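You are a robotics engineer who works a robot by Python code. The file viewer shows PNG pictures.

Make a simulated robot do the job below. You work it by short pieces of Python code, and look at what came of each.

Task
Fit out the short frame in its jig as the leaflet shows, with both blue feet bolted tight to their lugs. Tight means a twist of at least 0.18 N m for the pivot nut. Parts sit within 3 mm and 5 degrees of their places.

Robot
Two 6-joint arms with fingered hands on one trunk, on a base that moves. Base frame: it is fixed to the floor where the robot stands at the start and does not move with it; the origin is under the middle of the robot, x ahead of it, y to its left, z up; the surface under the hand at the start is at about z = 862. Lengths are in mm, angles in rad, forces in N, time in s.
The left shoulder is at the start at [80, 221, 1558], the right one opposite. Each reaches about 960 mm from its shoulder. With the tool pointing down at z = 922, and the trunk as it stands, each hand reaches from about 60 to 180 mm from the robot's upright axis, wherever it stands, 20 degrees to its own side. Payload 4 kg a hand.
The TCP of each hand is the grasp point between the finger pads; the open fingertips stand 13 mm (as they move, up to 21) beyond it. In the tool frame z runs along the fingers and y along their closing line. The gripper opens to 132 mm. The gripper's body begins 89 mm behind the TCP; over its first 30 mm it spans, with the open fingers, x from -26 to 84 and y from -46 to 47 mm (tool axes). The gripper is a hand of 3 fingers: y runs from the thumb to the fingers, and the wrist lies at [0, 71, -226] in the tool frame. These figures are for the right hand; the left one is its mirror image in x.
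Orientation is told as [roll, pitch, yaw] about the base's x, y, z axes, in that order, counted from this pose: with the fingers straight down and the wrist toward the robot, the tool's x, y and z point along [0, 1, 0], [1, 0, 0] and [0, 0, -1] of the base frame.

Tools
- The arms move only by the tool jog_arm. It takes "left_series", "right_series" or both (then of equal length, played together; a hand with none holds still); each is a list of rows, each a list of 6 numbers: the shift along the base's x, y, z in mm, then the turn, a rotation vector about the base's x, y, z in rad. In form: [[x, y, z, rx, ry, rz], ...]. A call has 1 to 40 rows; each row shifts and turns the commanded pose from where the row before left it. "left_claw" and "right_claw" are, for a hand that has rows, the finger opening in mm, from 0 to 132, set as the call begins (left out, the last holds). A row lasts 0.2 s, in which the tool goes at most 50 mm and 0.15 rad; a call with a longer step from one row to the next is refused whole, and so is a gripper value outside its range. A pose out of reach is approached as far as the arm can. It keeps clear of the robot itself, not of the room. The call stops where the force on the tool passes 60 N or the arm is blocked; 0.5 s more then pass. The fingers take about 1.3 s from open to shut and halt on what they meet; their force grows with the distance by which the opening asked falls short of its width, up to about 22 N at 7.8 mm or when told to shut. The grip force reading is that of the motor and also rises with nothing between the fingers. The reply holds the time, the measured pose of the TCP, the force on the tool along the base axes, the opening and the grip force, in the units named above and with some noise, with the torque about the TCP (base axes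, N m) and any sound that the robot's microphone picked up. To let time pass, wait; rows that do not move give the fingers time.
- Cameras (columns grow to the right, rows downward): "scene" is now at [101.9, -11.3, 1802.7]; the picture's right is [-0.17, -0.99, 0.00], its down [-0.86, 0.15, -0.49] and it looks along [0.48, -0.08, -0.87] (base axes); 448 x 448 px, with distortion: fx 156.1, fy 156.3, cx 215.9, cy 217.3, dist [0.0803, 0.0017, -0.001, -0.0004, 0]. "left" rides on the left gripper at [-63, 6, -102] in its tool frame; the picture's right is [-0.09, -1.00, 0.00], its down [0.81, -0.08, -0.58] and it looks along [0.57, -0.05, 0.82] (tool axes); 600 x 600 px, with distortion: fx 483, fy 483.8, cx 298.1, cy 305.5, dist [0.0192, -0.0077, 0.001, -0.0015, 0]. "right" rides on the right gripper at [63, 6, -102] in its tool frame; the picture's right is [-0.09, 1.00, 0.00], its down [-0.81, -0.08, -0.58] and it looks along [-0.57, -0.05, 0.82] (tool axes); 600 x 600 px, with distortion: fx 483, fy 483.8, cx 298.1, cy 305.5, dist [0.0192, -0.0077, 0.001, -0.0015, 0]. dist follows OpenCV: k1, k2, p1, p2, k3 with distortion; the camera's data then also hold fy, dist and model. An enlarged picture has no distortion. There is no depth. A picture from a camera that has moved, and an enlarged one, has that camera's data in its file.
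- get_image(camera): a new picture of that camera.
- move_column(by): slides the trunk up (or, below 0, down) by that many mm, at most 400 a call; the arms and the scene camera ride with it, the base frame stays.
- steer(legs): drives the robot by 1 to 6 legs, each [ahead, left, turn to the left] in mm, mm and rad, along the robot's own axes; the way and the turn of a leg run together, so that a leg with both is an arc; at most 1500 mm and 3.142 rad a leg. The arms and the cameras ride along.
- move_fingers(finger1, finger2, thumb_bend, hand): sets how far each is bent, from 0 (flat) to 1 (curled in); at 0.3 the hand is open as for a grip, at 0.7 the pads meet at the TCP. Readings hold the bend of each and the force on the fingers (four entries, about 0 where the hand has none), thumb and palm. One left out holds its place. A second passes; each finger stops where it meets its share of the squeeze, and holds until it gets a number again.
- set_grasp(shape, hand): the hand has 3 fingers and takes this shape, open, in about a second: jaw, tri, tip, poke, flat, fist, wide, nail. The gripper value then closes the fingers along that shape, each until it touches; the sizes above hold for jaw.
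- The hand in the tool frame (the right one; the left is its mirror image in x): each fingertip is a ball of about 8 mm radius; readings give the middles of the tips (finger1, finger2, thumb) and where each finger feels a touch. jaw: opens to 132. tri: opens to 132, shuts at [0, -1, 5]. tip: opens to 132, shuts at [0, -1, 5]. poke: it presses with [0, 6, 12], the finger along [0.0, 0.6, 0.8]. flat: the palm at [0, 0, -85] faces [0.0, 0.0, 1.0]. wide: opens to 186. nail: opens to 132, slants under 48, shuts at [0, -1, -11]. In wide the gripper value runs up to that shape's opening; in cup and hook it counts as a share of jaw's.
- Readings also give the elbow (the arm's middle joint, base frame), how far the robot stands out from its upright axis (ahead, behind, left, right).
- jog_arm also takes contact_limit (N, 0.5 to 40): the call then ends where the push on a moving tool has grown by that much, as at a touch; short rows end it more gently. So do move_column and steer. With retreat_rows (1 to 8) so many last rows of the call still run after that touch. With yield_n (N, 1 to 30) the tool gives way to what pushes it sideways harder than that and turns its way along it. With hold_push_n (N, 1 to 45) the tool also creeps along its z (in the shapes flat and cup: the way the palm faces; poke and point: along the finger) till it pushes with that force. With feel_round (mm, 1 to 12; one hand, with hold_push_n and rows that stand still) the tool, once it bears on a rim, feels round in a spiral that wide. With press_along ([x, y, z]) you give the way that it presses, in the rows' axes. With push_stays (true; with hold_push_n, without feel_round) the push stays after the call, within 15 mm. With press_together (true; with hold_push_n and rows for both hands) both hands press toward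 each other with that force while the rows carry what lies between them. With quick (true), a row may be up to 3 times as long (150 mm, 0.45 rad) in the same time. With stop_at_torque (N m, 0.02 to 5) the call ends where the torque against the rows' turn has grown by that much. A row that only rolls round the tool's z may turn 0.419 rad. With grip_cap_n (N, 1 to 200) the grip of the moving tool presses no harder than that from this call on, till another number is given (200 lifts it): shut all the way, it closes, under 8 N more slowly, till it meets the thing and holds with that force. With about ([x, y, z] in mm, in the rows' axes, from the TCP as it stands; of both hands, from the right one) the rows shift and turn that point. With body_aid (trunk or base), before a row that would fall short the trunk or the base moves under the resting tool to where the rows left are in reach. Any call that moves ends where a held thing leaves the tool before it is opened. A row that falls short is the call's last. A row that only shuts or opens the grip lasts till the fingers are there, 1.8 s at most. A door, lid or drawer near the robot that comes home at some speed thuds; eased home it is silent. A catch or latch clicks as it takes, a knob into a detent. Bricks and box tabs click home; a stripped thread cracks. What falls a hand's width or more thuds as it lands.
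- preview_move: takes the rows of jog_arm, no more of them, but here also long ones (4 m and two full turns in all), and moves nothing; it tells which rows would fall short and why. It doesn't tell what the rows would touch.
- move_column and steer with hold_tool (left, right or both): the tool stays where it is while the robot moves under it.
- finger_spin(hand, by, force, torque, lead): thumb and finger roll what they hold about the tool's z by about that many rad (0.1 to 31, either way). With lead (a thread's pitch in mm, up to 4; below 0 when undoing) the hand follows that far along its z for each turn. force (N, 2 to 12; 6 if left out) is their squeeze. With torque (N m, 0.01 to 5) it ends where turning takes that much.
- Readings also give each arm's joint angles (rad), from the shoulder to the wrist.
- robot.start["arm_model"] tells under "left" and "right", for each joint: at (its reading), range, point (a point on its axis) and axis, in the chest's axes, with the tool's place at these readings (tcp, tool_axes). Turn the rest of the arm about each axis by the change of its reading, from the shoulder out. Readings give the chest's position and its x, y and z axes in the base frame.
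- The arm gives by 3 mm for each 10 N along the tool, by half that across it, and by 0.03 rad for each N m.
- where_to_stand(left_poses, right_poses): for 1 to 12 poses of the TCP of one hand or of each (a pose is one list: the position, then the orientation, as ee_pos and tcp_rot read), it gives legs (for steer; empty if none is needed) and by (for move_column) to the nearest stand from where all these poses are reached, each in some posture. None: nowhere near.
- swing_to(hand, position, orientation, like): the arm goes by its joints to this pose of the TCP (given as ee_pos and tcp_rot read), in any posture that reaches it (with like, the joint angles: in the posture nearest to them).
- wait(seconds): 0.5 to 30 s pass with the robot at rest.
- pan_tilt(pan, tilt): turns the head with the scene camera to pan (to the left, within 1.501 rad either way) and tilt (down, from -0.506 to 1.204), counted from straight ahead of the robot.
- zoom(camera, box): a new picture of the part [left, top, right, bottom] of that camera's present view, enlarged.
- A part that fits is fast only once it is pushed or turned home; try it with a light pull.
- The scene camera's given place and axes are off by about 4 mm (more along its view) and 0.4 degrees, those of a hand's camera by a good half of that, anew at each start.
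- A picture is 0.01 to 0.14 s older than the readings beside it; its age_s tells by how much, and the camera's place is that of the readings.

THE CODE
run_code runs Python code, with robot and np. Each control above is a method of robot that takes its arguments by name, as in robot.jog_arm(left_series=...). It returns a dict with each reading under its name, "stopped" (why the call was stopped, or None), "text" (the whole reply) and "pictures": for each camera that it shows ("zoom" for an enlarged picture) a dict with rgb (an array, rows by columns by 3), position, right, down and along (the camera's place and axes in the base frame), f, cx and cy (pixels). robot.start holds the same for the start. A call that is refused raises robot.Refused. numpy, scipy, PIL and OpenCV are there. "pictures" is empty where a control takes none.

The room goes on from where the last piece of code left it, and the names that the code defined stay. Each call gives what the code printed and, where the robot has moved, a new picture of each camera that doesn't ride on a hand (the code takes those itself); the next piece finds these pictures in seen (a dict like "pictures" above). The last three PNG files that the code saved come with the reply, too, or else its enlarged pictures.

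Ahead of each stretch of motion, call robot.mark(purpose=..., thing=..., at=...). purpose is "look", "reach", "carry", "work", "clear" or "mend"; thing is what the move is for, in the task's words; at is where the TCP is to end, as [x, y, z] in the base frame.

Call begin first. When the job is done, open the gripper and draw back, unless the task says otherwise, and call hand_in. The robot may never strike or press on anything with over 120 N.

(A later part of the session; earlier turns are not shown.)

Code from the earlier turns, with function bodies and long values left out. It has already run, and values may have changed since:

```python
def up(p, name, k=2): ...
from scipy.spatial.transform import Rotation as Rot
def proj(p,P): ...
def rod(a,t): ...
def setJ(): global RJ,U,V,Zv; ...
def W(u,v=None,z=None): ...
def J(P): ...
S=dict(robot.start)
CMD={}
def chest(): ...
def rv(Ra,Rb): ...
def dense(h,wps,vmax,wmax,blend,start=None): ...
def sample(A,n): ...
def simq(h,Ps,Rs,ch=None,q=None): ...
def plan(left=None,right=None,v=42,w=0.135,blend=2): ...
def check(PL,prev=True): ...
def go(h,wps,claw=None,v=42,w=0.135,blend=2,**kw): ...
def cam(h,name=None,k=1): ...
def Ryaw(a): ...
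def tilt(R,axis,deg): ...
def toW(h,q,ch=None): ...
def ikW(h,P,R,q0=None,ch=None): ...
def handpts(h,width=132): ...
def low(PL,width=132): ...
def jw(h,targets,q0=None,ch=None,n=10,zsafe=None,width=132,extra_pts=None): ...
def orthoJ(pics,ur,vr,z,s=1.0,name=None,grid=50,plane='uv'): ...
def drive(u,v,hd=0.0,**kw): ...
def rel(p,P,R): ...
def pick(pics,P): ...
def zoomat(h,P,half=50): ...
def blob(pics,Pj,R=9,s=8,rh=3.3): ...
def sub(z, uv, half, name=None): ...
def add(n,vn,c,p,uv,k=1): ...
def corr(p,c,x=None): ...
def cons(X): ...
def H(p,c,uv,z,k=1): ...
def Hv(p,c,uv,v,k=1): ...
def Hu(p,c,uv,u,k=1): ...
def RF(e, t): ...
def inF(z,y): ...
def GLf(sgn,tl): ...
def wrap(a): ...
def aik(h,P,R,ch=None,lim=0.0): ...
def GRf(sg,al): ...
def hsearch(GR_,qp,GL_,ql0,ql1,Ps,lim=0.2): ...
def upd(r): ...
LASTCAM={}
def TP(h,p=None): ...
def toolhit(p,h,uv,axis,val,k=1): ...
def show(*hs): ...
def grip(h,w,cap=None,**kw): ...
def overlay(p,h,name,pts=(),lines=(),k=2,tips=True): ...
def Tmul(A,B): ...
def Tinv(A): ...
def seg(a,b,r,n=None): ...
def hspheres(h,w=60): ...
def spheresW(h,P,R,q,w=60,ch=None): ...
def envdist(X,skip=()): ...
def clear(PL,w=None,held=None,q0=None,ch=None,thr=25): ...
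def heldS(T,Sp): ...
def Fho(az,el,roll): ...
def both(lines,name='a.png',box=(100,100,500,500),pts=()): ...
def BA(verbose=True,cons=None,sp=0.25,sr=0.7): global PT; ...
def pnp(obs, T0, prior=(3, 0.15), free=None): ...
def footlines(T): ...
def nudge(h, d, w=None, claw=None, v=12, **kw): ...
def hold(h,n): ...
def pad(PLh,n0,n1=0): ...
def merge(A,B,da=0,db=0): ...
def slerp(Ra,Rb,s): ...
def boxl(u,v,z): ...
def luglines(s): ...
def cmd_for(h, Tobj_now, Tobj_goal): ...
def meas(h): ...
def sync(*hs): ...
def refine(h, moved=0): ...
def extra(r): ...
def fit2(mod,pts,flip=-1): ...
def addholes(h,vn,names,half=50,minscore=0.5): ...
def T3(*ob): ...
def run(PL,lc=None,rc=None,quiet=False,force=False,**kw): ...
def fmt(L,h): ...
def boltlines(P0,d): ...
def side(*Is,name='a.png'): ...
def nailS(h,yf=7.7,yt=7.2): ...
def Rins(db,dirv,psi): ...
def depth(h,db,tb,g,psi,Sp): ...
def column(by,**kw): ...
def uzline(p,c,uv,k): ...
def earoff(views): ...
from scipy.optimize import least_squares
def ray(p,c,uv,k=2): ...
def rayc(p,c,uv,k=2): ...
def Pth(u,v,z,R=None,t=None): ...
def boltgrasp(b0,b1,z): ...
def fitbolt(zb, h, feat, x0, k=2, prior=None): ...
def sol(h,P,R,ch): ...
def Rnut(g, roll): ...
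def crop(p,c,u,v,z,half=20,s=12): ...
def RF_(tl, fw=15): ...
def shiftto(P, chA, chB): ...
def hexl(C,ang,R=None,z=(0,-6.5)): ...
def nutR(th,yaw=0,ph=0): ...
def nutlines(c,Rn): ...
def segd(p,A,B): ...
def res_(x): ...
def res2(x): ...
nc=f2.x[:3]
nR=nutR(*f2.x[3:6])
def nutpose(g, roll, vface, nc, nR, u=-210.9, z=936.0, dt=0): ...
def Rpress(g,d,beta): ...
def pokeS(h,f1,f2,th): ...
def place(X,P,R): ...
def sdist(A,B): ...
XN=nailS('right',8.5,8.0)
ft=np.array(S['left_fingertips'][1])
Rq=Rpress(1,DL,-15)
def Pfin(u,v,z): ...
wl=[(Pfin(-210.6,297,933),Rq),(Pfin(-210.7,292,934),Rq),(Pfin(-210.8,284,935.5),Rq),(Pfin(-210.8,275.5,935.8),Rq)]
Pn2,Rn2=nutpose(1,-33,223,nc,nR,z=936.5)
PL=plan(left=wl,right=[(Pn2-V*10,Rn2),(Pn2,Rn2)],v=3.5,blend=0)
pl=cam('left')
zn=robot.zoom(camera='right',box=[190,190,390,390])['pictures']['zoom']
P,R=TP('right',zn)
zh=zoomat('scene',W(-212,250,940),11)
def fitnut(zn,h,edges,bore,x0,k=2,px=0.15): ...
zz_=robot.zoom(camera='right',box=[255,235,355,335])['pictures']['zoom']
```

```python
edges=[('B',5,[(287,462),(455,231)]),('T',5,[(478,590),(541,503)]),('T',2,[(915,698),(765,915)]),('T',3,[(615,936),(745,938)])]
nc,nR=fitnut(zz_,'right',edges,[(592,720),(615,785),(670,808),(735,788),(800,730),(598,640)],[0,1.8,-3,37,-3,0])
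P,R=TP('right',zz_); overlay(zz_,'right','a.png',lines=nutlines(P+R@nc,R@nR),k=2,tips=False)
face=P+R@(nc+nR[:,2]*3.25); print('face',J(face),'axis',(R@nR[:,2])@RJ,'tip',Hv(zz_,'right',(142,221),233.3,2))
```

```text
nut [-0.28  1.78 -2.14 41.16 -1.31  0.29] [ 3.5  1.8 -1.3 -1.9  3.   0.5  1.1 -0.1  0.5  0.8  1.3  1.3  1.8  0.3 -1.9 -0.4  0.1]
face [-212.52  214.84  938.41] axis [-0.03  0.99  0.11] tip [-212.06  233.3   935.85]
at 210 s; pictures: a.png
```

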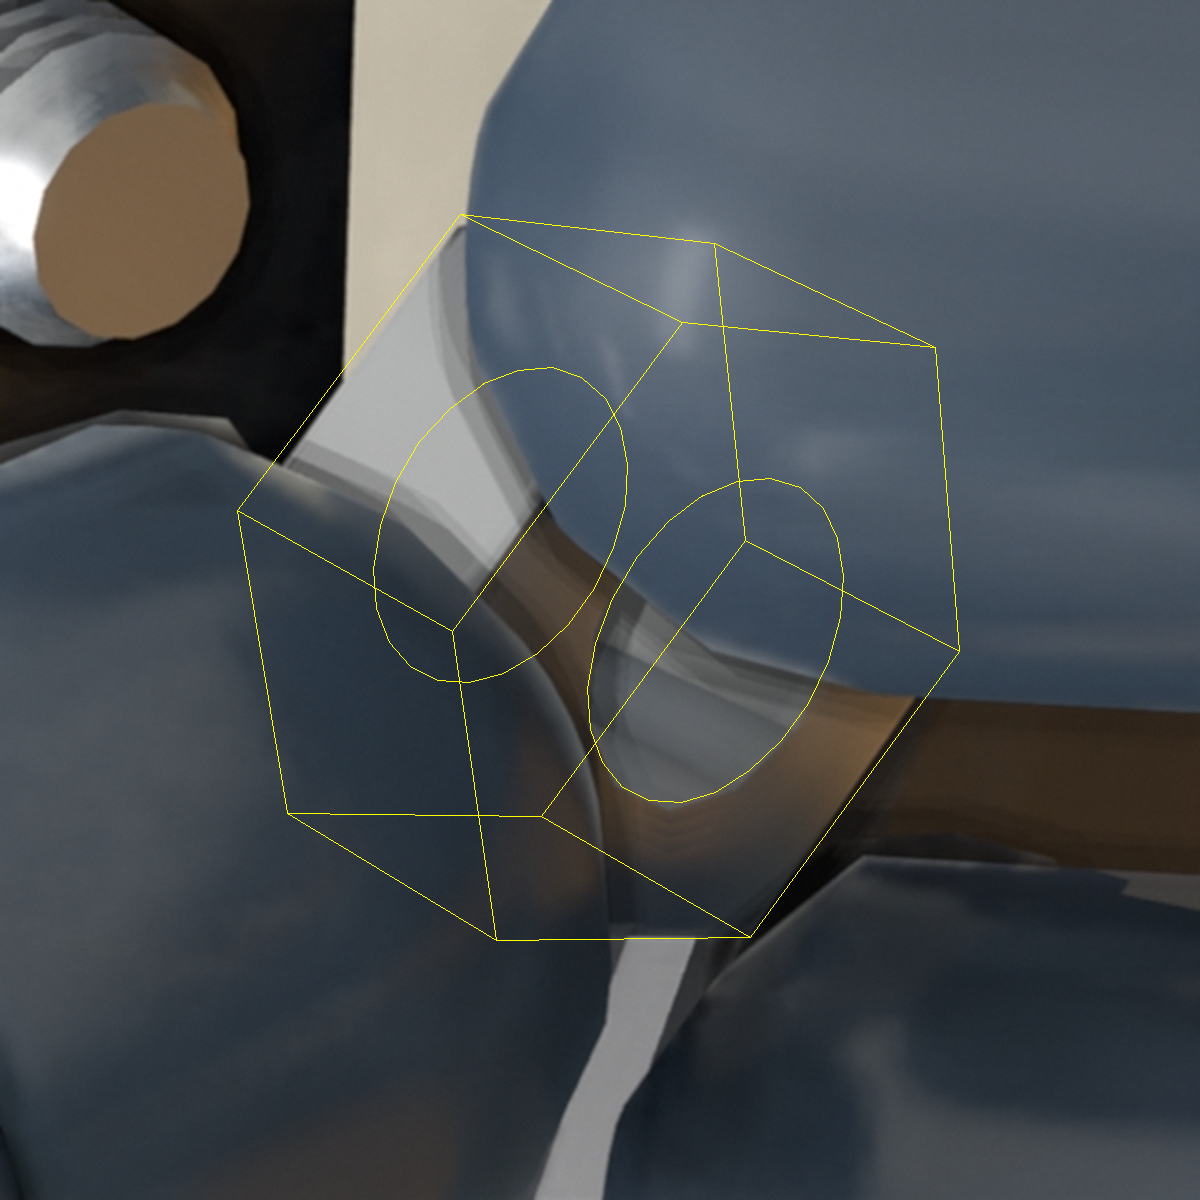

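```python
nc=np.array([-0.15,1.8,-2.35]); nR=nutR(40,-1.5,0)
def nutcmd(h,g,roll,vface,u,z,dt=0):
    Pt,Rt=nutpose(g,roll,vface,nc,nR,u,z,dt); Pm,Rm=TP(h); Pc,Rc=CMD[h]; return Pc+(Pt-Pm),Rt
LASTCAM['right']=zz_
TIPL=(-212.06,935.85)
Pt,Rt=nutcmd('right',1,-30,230.8,*TIPL); D=envdist(place(XN,*nutpose(1,-30,235.5,nc,nR))); print({k:round(float(v),1) for k,v in D.items() if v<8})
Pl,Rl=CMD['left']
robot.mark(purpose='work',thing='nut',at=(Pt+V*5).tolist())
PL=plan(left=[(Pl-V*2.5-Zv*0.8,Rl)],right=[(Pt-V*6+Zv*0.5,Rt),(Pt,Rt)],v=3.5,w=0.03,blend=0)
r=run(PL); print(S['left_fingertips'],S['left_touch'],S['right_fingertips'],S['right_touch'])
zz_=robot.zoom(camera='right',box=[240,220,360,340])['pictures']['zoom']; LASTCAM['right']=zz_; P,R=TP('right',zz_)
overlay(zz_,'right','a.png',lines=nutlines(P+R@nc,R@nR),k=2,tips=False); print('face',J(P+R@(nc+nR[:,2]*3.25)))
zh=zoomat('scene',W(-212,240,940),7); overlay(zh,'scene','b.png',k=2)
```

```text
{'legL': 0.4, 'boxL': 5.6, 'lugL': 7.2, 'earL': 1.5}
left J [-197.16  261.16  962.96] err [-0.05  0.31 -0.34] rot err [-0.07  0.08 -0.09] F [-0.62  0.52  0.4 ] T [ 0.02  0.01 -0.03] w 44.8 g 0.4 [0.0, 0.8, 0.1, 0.0, 0.0, 0.0] q [ 0.07 -0.27  1.55  1.64 -1.16  1.06]
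right J [-212.78  231.5   934.77] err [-1.25  1.22 -0.63] rot err [-0.07  0.06  0.07] F [-0.46 -0.32  1.4 ] T [-0.03  0.01  0.03] w 0.0 g 5.4 [4.1, 4.6, 0.0, 0.1, 4.0, 0.0] q [-0.11 -0.04  1.18  1.62 -1.47  0.64]
 t 212.1 stopped: None
[[-12.2, 73.8, 5.8], [12.4, 33.5, 5.2], [-0.7, 20.2, -16.0]] [None, [14.8, 29.2, 10.0], None] [[12.2, 8.5, -9.8], [-11.6, 8.6, -10.3], [-0.3, -6.7, -12.9]] [[6.8, 3.4, -2.7], [-7.8, 4.0, -3.9], [-0.7, -2.1, -8.1]]
face [-213.    231.69  934.82]
at 212 s; pictures: scene, a.png, b.png
```

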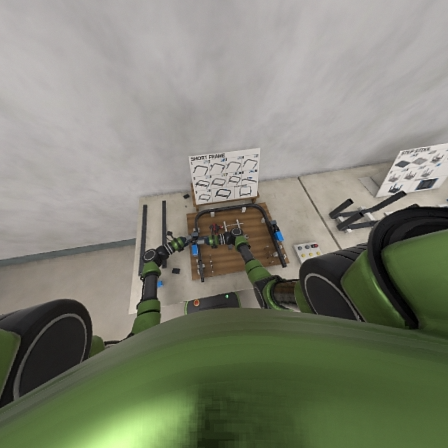

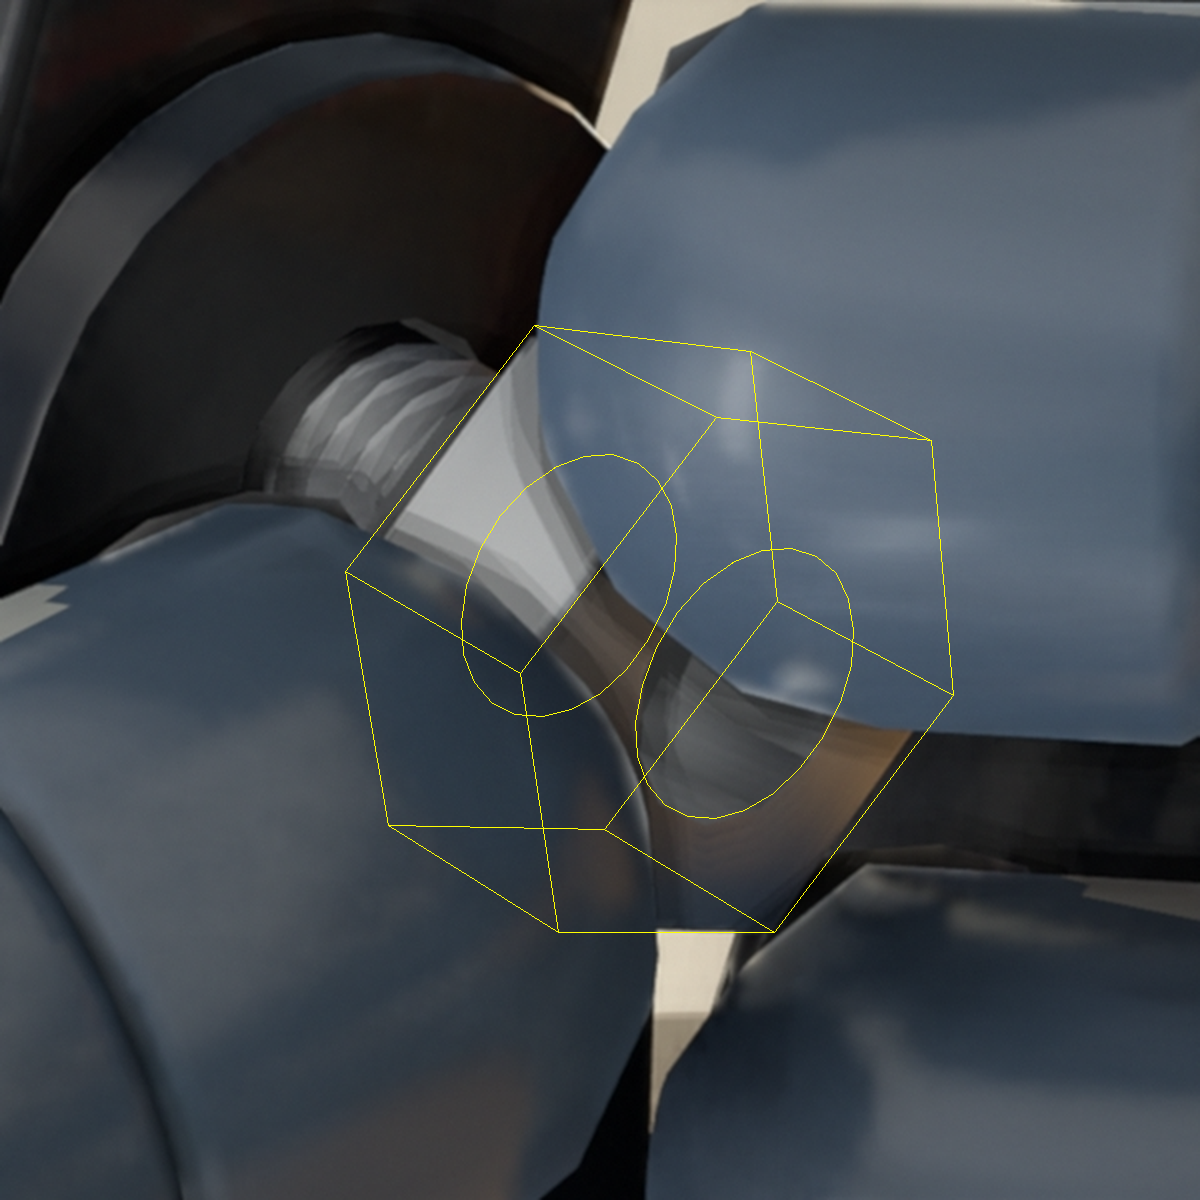

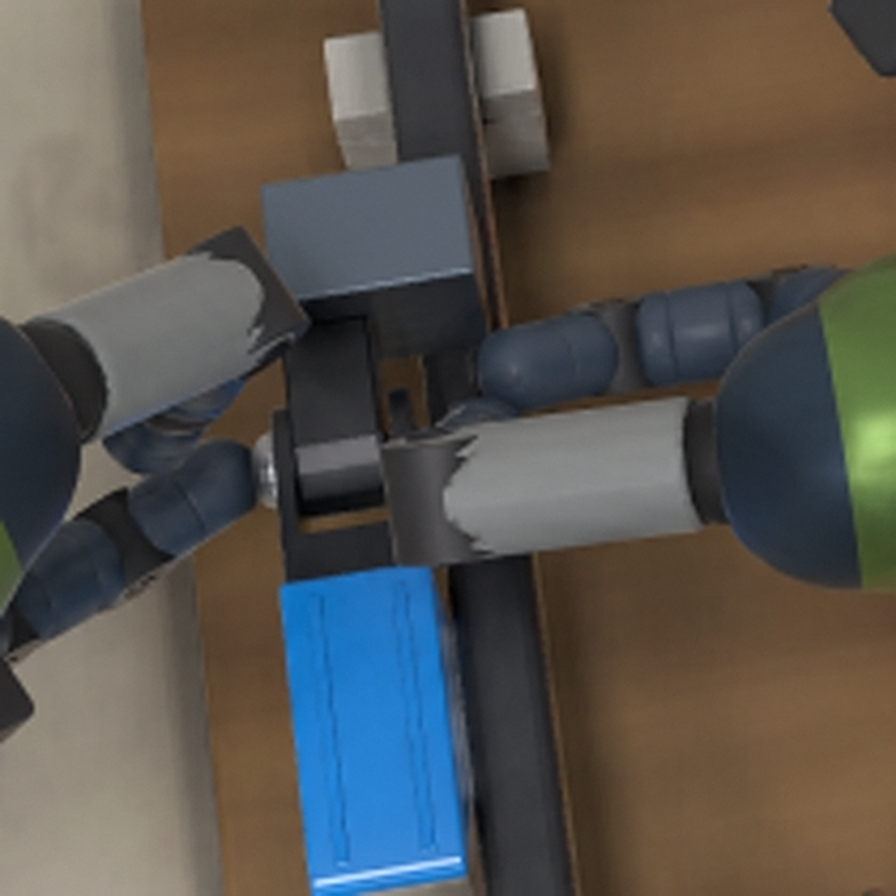

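```python
def circ(p,h,uvs,v,r_=None,k=2):
    e=np.array([Hv(p,h,uv,v,k) for uv in uvs])
    f=least_squares(lambda x:np.hypot(e[:,0]-x[0],e[:,2]-x[1])-(x[2] if r_ is None else r_),[-211,936,5]); return f.x.round(2),f.fun.round(2)
for vv in(240.4,241.2):
    print(vv,'ear',circ(zz_,'right',[(100,303),(165,212),(250,140),(350,92),(450,73),(520,85),(600,135)],vv),'hole',circ(zz_,'right',[(245,480),(262,415),(300,360),(350,328),(400,320),(450,338)],vv))
overlay(zz_,'right','a.png',lines=nutlines(P+R@nc,R@nR)[-1:]+boltlines(W(-212.06,265.3,935.85),-V)[3:]+[[W(-212.06+3.9*np.cos(a),vv,935.85+3.9*np.sin(a)) for a in np.linspace(0,6.29,30)] for vv in (235.3,240.4)],k=2,tips=False)
```

```text
240.4 ear (array([-213.41,  934.2 ,   10.88]), array([-0.03,  0.06,  0.  , -0.07,  0.02,  0.03, -0.01])) hole (array([-212.8 ,  934.58,    3.83]), array([-0.03,  0.03,  0.05, -0.03, -0.06,  0.04]))
241.2 ear (array([-213.66,  933.45,   10.98]), array([-0.03,  0.06,  0.  , -0.07,  0.02,  0.03, -0.01])) hole (array([-213.04,  933.84,    3.87]), array([-0.03,  0.03,  0.05, -0.03, -0.06,  0.04]))
at 212 s; pictures: a.png
```

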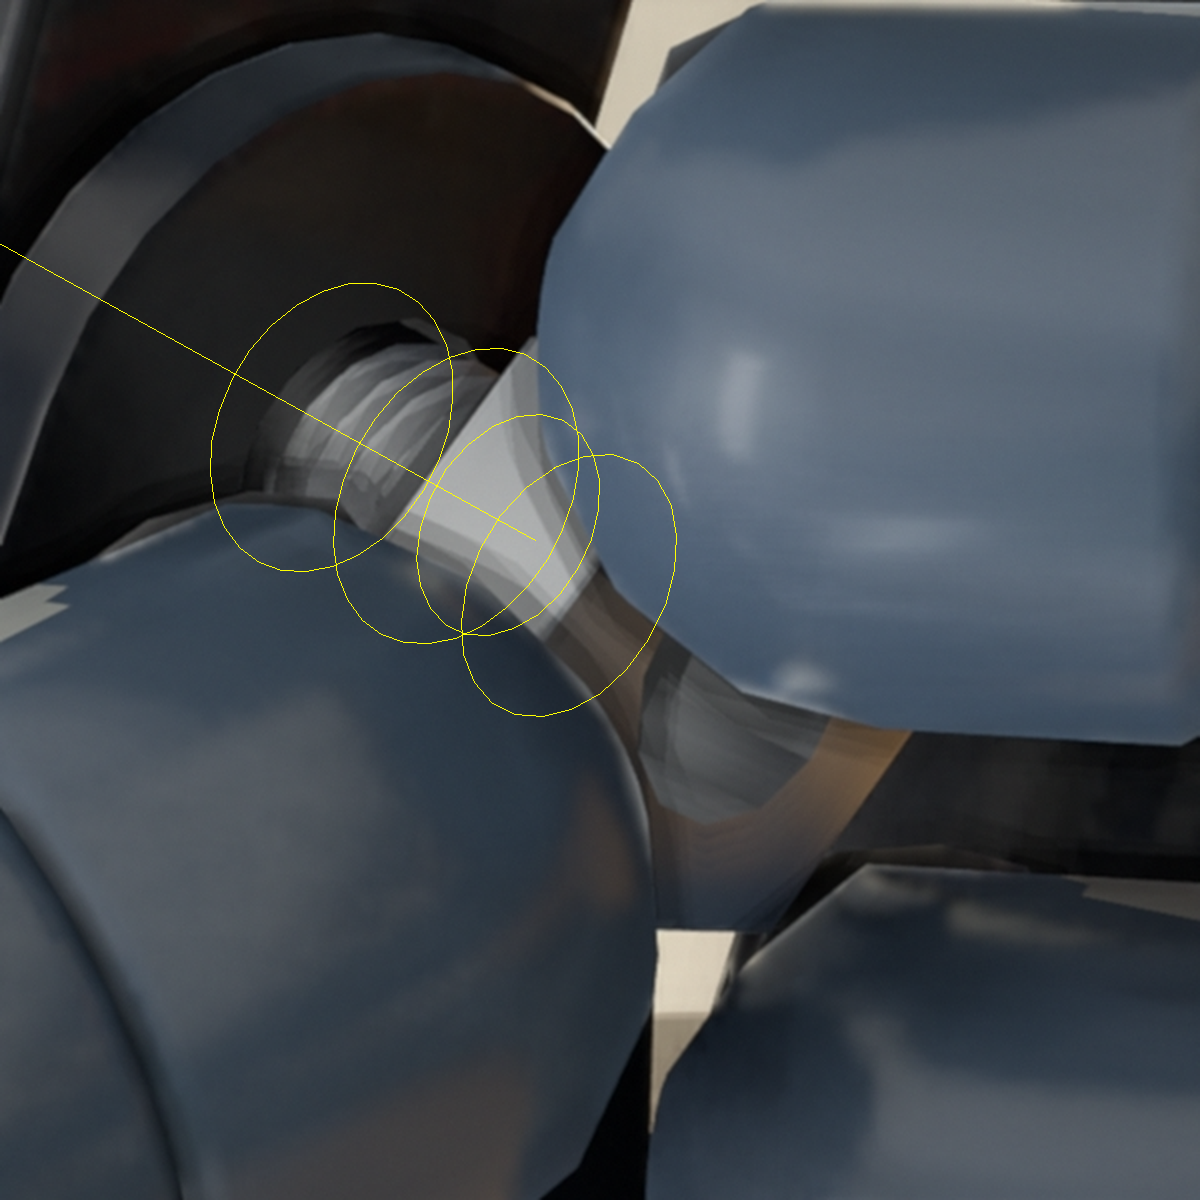

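```python
r=nudge('left',-V*2.2,v=2.2); print(S['left_touch'])
Pc,Rc=CMD['right']
r=go('right',[(Pc-Zv*0.6+V*1,Rc),(Pc-Zv*0.6+V*4.5,Rc)],v=1.0,blend=0,contact_limit=2.5); show('left'); print(S['right_fingertips'],S['right_touch'])
zz_=robot.zoom(camera='right',box=[240,220,360,340])['pictures']['zoom']; LASTCAM['right']=zz_; P,R=TP('right',zz_)
overlay(zz_,'right','a.png',lines=nutlines(P+R@nc,R@nR),k=2,tips=False); print('face',J(P+R@(nc+nR[:,2]*3.25)))
```

```text
left J [-198.29  260.15  965.12] err [-1.12  1.15  1.83] rot err [ 0.02 -0.04 -0.09] F [-0.31  2.29  1.7 ] T [ 0.13  0.05 -0.04] w 44.8 g 1.7 [0.1, 3.2, 0.0, 0.0, 0.1, 0.0] q [ 0.07 -0.27  1.56  1.64 -1.15  1.06]
 t 213.1 stopped: None
[None, [13.6, 30.6, 10.2], None]
right J [-210.74  233.38  934.93] err [-0.49  0.81  0.26] rot err [-0.01 -0.02  0.  ] F [ 1.21 -0.62  2.2 ] T [ 0.03 -0.02  0.03] w 0.0 g 4.9 [5.4, 4.2, 0.1, 0.1, 4.8, 0.0] q [-0.11 -0.04  1.18  1.62 -1.47  0.64]
 t 214.6 stopped: stopped in row 4 (right hand): the force on the tool changed by as much as was asked; the commanded pose now lies on the row's line, as far along as the tool got
   > stopped in row 4 (right hand): the force on the tool changed by as much as was asked; the commanded pose now lies on the row's line, as far along as the tool got
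left J [-197.64  261.52  964.07] err [-0.46  2.52  0.79] rot err [ 0.25  0.08 -0.13] F [-0.33  3.31  0.5 ] T [ 0.11  0.04 -0.03] w 44.8 g 2.0 [0.0, 3.1, 0.0, 0.0, 0.1, 0.0] q [ 0.07 -0.27  1.56  1.63 -1.15  1.07]
 t 214.6 stopped: stopped in row 4 (right hand): the force on the tool changed by as much as was asked; the commanded pose now lies on the row's line, as far along as the tool got
[[12.2, 8.5, -9.8], [-11.6, 8.6, -10.3], [0.3, -7.8, -12.0]] [[6.9, 2.6, -2.7], [-7.9, 4.0, -4.1], [0.4, -1.8, -8.1]]
face [-210.93  233.67  934.97]
at 215 s; pictures: scene, a.png
```

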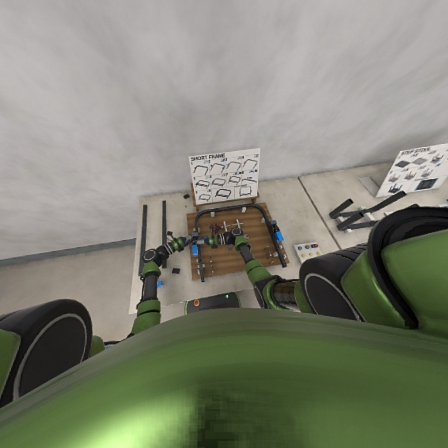

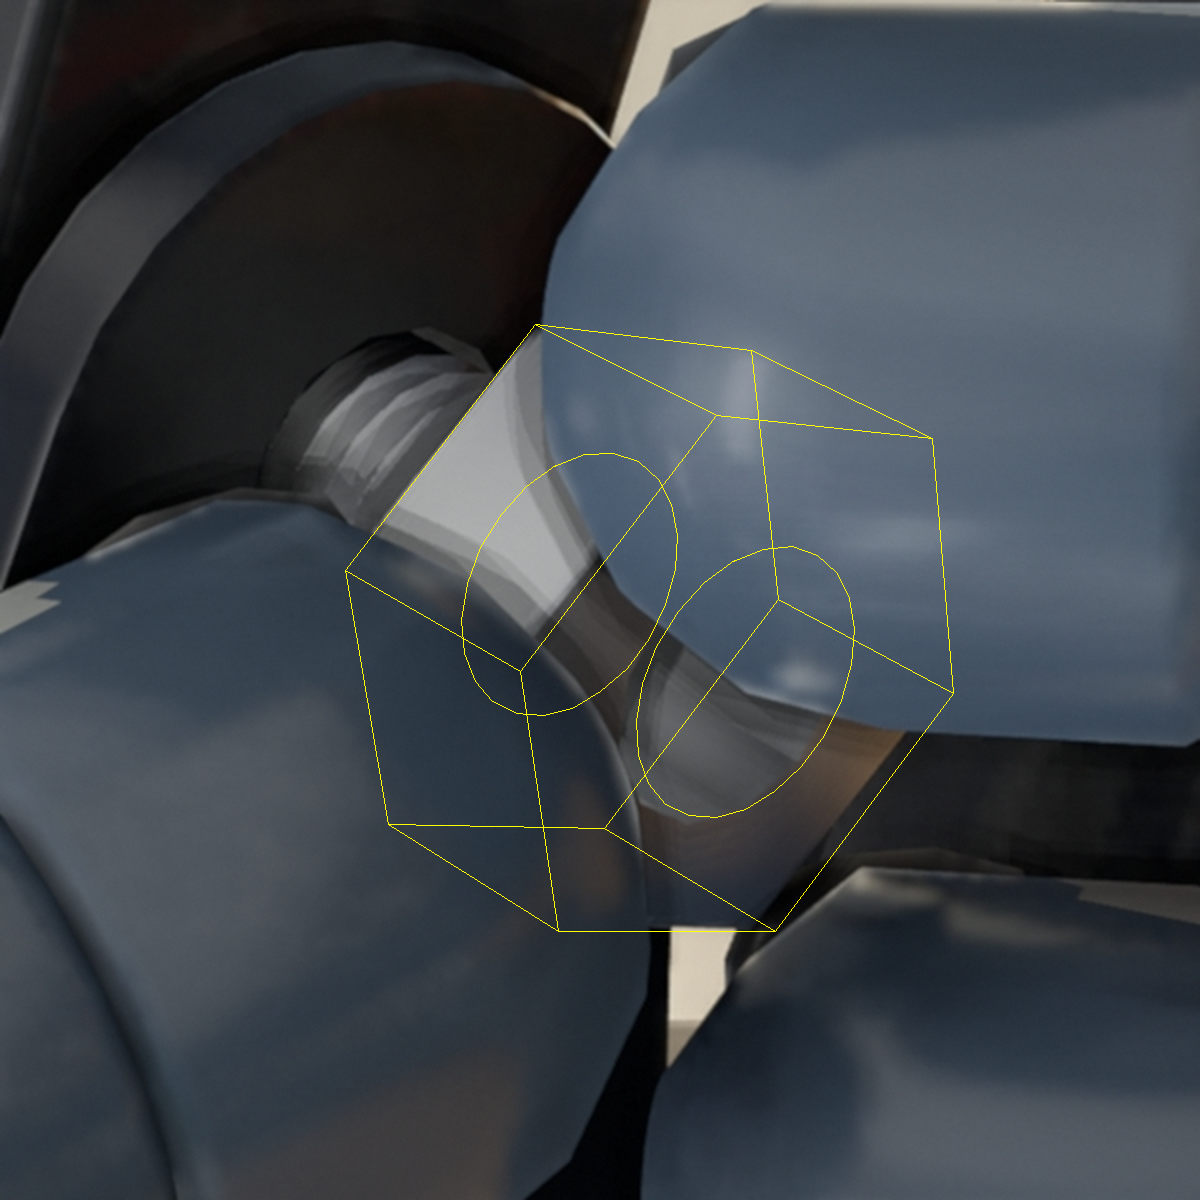

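```python
def step(h,d,w=(0,0,0),n=2,still=3,**kw):
    d=RJ@np.array(d,float); w=RJ@np.radians(w); Pc,Rc=CMD[h]
    r=upd(robot.jog_arm(**{h+'_series':[list(d/n)+list(w/n)]*n+[[0]*6]*still},**kw))
    if r['stopped'] or 'hold_push_n' in kw: sync(h)
    else: CMD[h]=(Pc+d,Rot.from_rotvec(w).as_matrix()@Rc)
    for hh in('left','right'):
        if hh+'_mean force' in r: print(hh,'meanF',np.array(r[hh+'_mean force'])@RJ,'fingers',S[hh+'_finger forces'],'T',np.array(S[hh+'_torque'])@RJ)
    print('  t',S['time_s'],r['stopped']); 
    for line in r['text'].split('\n'):
        if 'sound' in line or 'click' in line or 'heard' in line: print('   >',line)
    return r
def nutview(h='right',name='a.png',box=(240,220,360,340)):
    z=robot.zoom(camera=h,box=list(box))['pictures']['zoom']; LASTCAM[h]=z; P,R=TP(h,z)
    overlay(z,h,name,lines=nutlines(P+R@nc,R@nR),k=2,tips=False); print('face',J(P+R@(nc+nR[:,2]*3.25)),S[h+'_touch']); return z
r=step('right',(0.2,1.3,0.8)); zz_=nutview()
```

```text
left meanF [-0.24  2.96  0.85] fingers [0.0, 1.1, 0.1, 0.0, 0.0, 0.0] T [ 0.02 -0.   -0.03]
right meanF [ 0.3  -2.54  0.59] fingers [4.2, 3.8, 0.0, 0.0, 4.2, 0.0] T [ 0.01 -0.   -0.02]
  t 216.2 None
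face [-211.39  234.16  935.57] [[6.9, 2.8, -4.0], [-7.0, 3.9, -3.1], [0.0, -1.9, -8.7]]
at 216 s; pictures: scene, a.png
```

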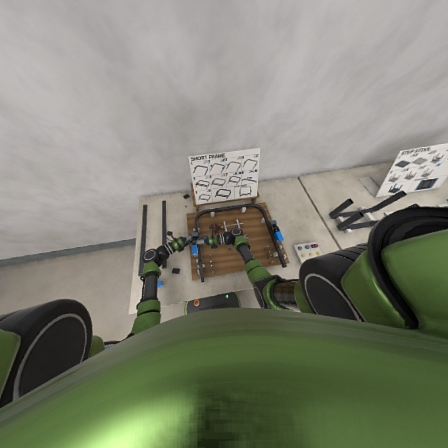

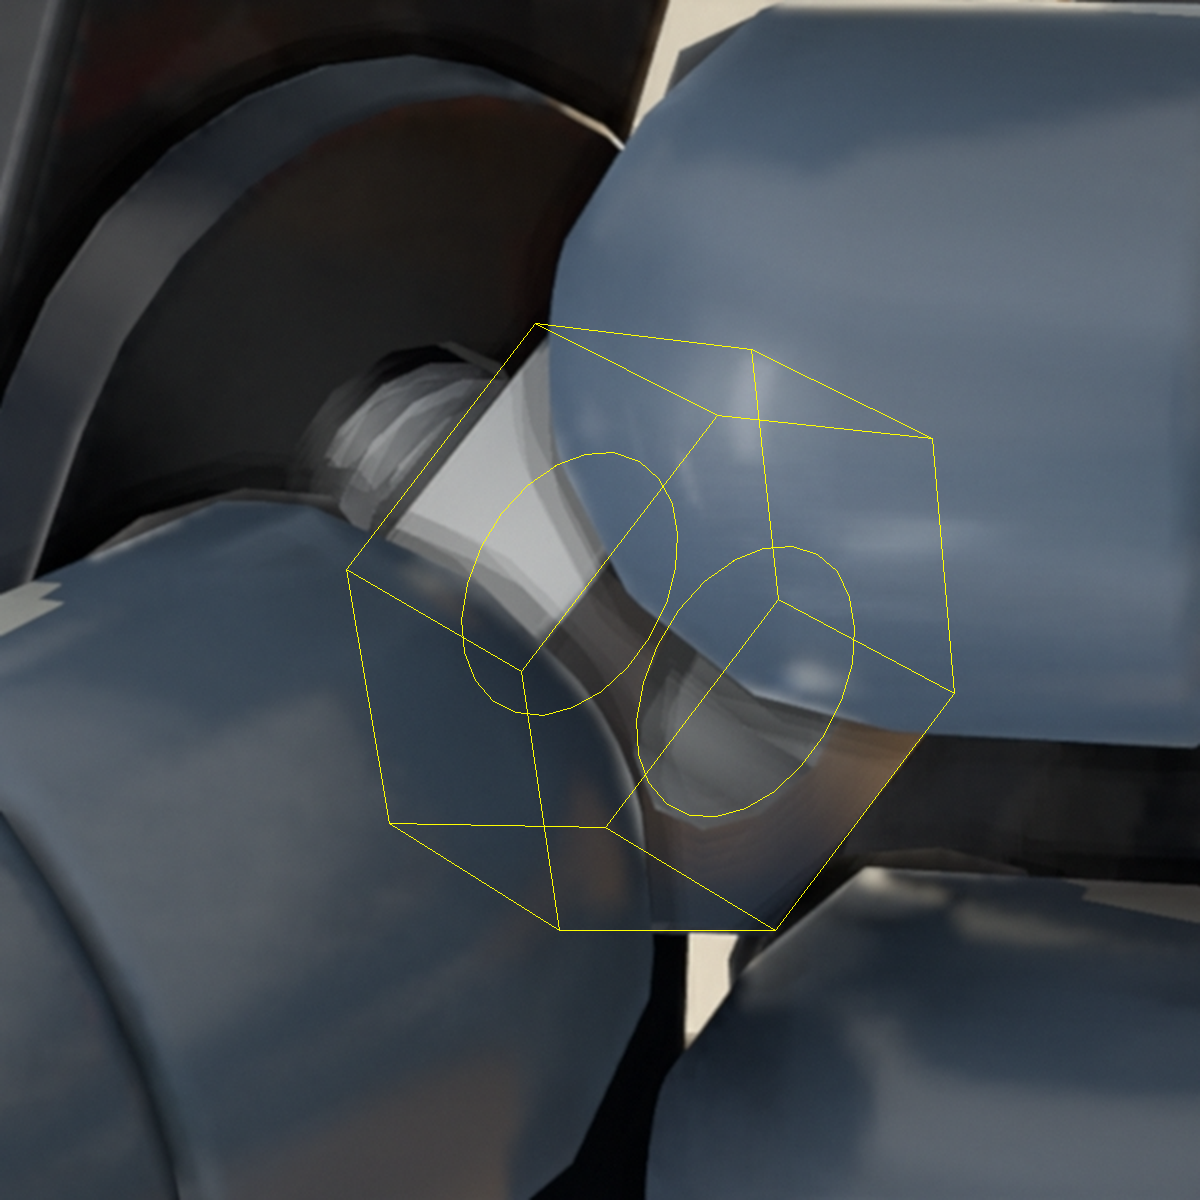

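```python
edges=[('B',5,[(388,535),(540,350)]),('T',5,[(545,637),(606,557)]),('T',2,[(921,733),(795,915)]),('T',3,[(690,933),(745,935)])]
nc2,nR2=fitnut(zz_,'right',edges,[(640,760),(660,812),(705,828),(760,812),(812,765)],[0,1.8,-2.5,40,-1,0])
P,R=TP('right',zz_); face=J(P+R@(nc2+nR2[:,2]*3.25)); print('face',face,(R@nR2[:,2])@RJ)
for vv in(239,240,241):
    print(vv,'ear',circ(zz_,'right',[(75,450),(125,325),(185,240),(275,158),(380,108),(470,96),(545,104),(615,143)],vv,10.4)[0],'hole',circ(zz_,'right',[(295,450),(325,395),(370,355),(420,342),(455,345)],vv,4.24)[0])
zl=zoomat('left',W(-211,236,936),50); up(zl,'a.png',2)
zh=zoomat('scene',W(-212,240,940),7); overlay(zh,'scene','b.png',k=2)
```

```text
nut [-0.28  1.9  -2.36 37.99 -1.58  0.86] [ 2.7  3.7 -1.3 -2.   3.9 -0.6  0.7  0.1  0.7  1.   1.2  0.9  0.3 -1.9 -0.5  0.3]
face [-211.38  234.09  935.36] [ 0.02  1.   -0.03]
239 ear [-211.01  937.57    5.  ] hole [-211.09  937.23    5.  ]
240 ear [-211.2  936.7    5. ] hole [-211.36  936.32    5.  ]
241 ear [-211.38  935.84    5.  ] hole [-211.62  935.4     5.  ]
at 216 s; pictures: a.png, b.png
```

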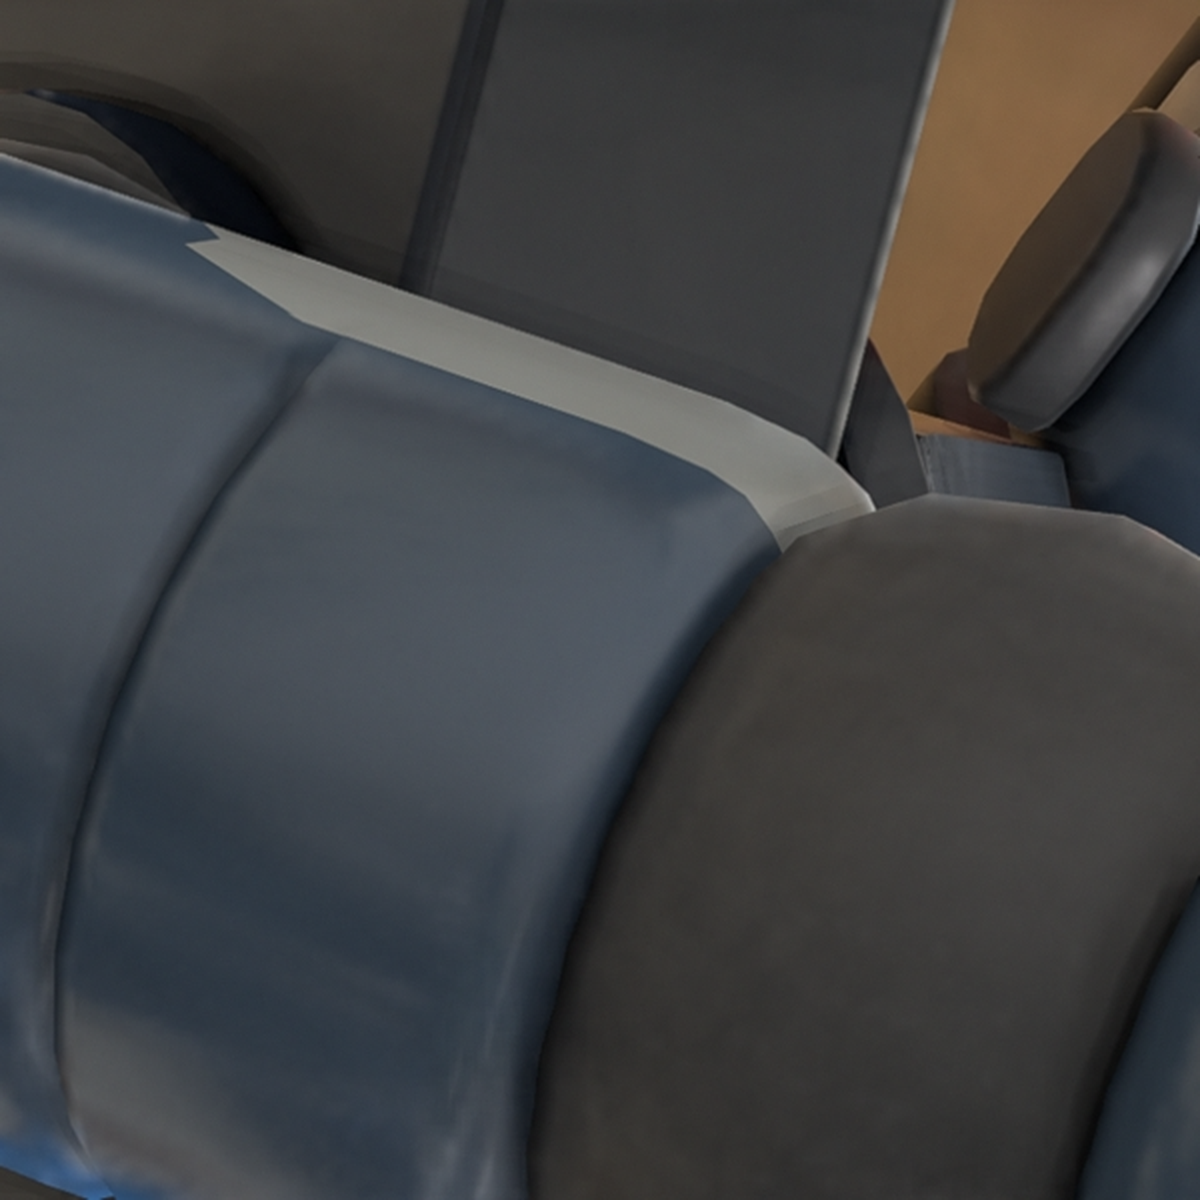

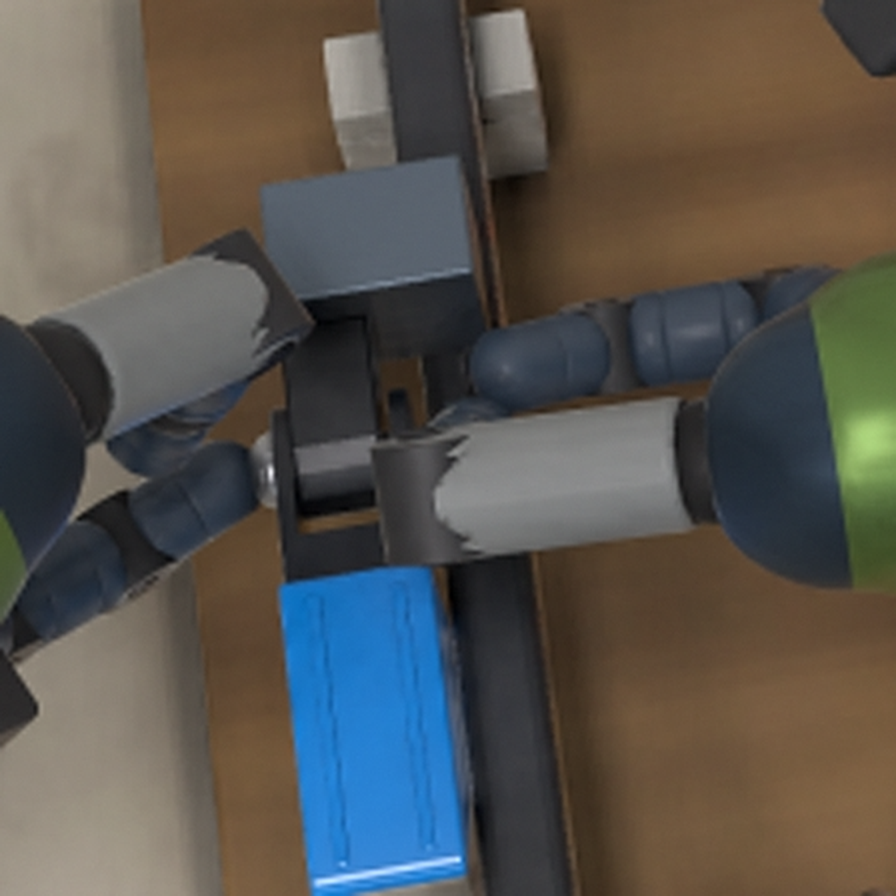

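```python
def rollabout(h,C,axis,deg,adv=0,rate=0.09,still=3,**kw):
    Pc,Rc=CMD[h]; n=int(np.ceil(abs(np.radians(deg))/rate)); Ps=[]; Rs=[]
    for i in range(n+1):
        Q=rod(axis,np.radians(deg)*i/n); Ps.append(C+Q@(Pc-C)+axis*adv*i/n); Rs.append(Q@Rc)
    Ps+=[Ps[-1]]*still; Rs+=[Rs[-1]]*still
    rows=[np.r_[Ps[i+1]-Ps[i],rv(Rs[i],Rs[i+1])].tolist() for i in range(len(Ps)-1)]
    return {h:(rows,np.array(Ps),np.array(Rs))}
def means(r):
    for hh in('left','right'):
        if hh+'_mean force' in r: print(hh,'meanF',np.array(r[hh+'_mean force'])@RJ,'fingers',S[hh+'_finger forces'])
Pc,Rc=CMD['right']; C=Pc+Rc@(nc2+nR2[:,2]*3.25)
PL=rollabout('right',C,V,52,adv=0.2); check(PL)
r=run(PL,contact_limit=5); means(r)
zz_=nutview(); zh=zoomat('scene',W(-212,240,940),7); overlay(zh,'scene','b.png',k=2)
```

```text
right 14 rows; end q [-0.09  0.21  0.87  1.62 -1.49  1.49] min margin 0.52@10 max err 0.000 dq 0.09
every row is in reach
right fingertips at the last pose, as now bent (base frame): [[650.0, 60.0, 932.0], [628.0, 56.0, 942.0], [642.0, 67.0, 948.0]]
right J [-211.24  232.31  935.49] err [-1.25 -1.76  0.23] rot err [-0.26  0.21 -0.  ] F [ 0.39 -4.13 -0.1 ] T [-0.02 -0.02 -0.02] w 0.2 g 5.1 [5.7, 4.5, 0.1, 0.1, 3.8, 0.1] q [-0.09  0.19  0.91  1.61 -1.49  1.51]
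 t 219.6 stopped: None
   > left_mean force: [-0.82, 2.12, 0.48]
   > right_mean force: [-0.2, -1.59, -0.01]
left meanF [-0.44  2.23  0.48] fingers [0.1, 5.5, 0.1, 0.0, 0.1, 0.1]
right meanF [-0.47 -1.53 -0.01] fingers [5.7, 4.5, 0.1, 0.1, 3.8, 0.1]
face [-211.32  232.6   935.67] [[6.9, 3.4, -3.6], [-7.0, 2.2, -4.2], [0.7, -2.1, -9.9]]
at 220 s; pictures: scene, a.png, b.png
```

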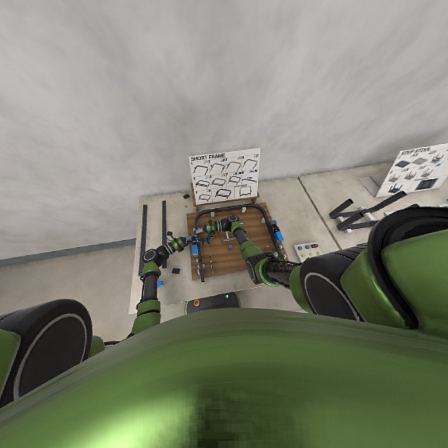

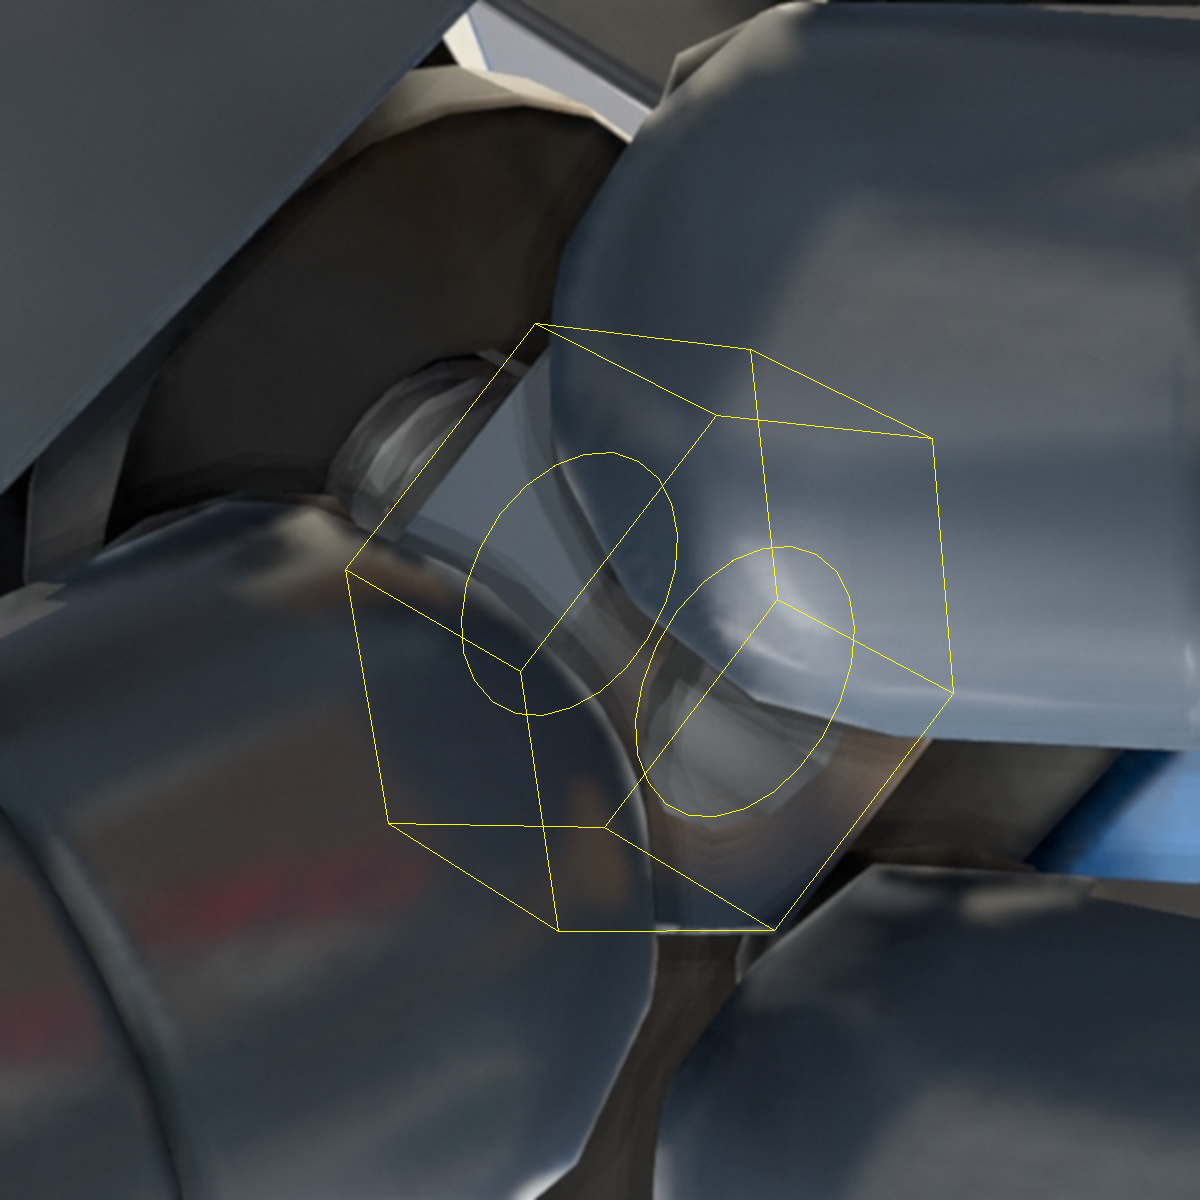

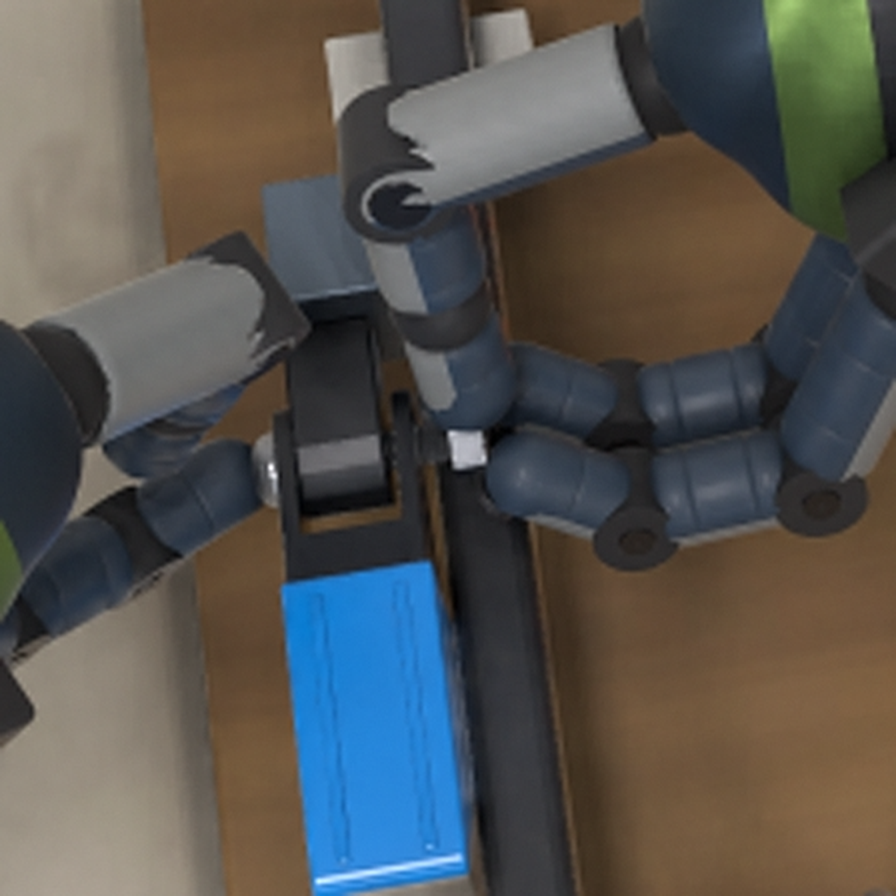

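```python
z6=robot.zoom(camera='right',box=[250,230,350,330])['pictures']['zoom']; up(z6,'a.png',2)
zh6=robot.zoom(camera='scene',box=[190,232,215,257])['pictures']['zoom']; up(zh6,'b.png',2)
for vv in(238,239,240):
    print(vv,'ear',circ(zz_,'right',[(105,520),(130,440),(400,135),(460,112),(525,106),(590,116),(625,138)],vv,10.4)[0],'hole',circ(zz_,'right',[(328,480),(345,432),(380,392),(420,366),(470,352)],vv,4.24)[0])
print(H(zh,'scene',(450,448),941,2),H(zh,'scene',(485,445),941,2),H(zh,'scene',(415,440),946,2),H(zh,'scene',(275,440),946,2))
```

```text
238 ear [-211.33  935.54    5.  ] hole [-211.56  935.45    5.  ]
239 ear [-212.13  935.16    5.  ] hole [-212.46  935.09    5.  ]
240 ear [-212.92  934.79    5.  ] hole [-213.36  934.74    5.  ]
[-213.4   232.96  941.  ] [-213.9   226.66  941.  ] [-212.77  238.73  946.  ] [-208.55  263.52  946.  ]
at 220 s; pictures: a.png, b.png
```

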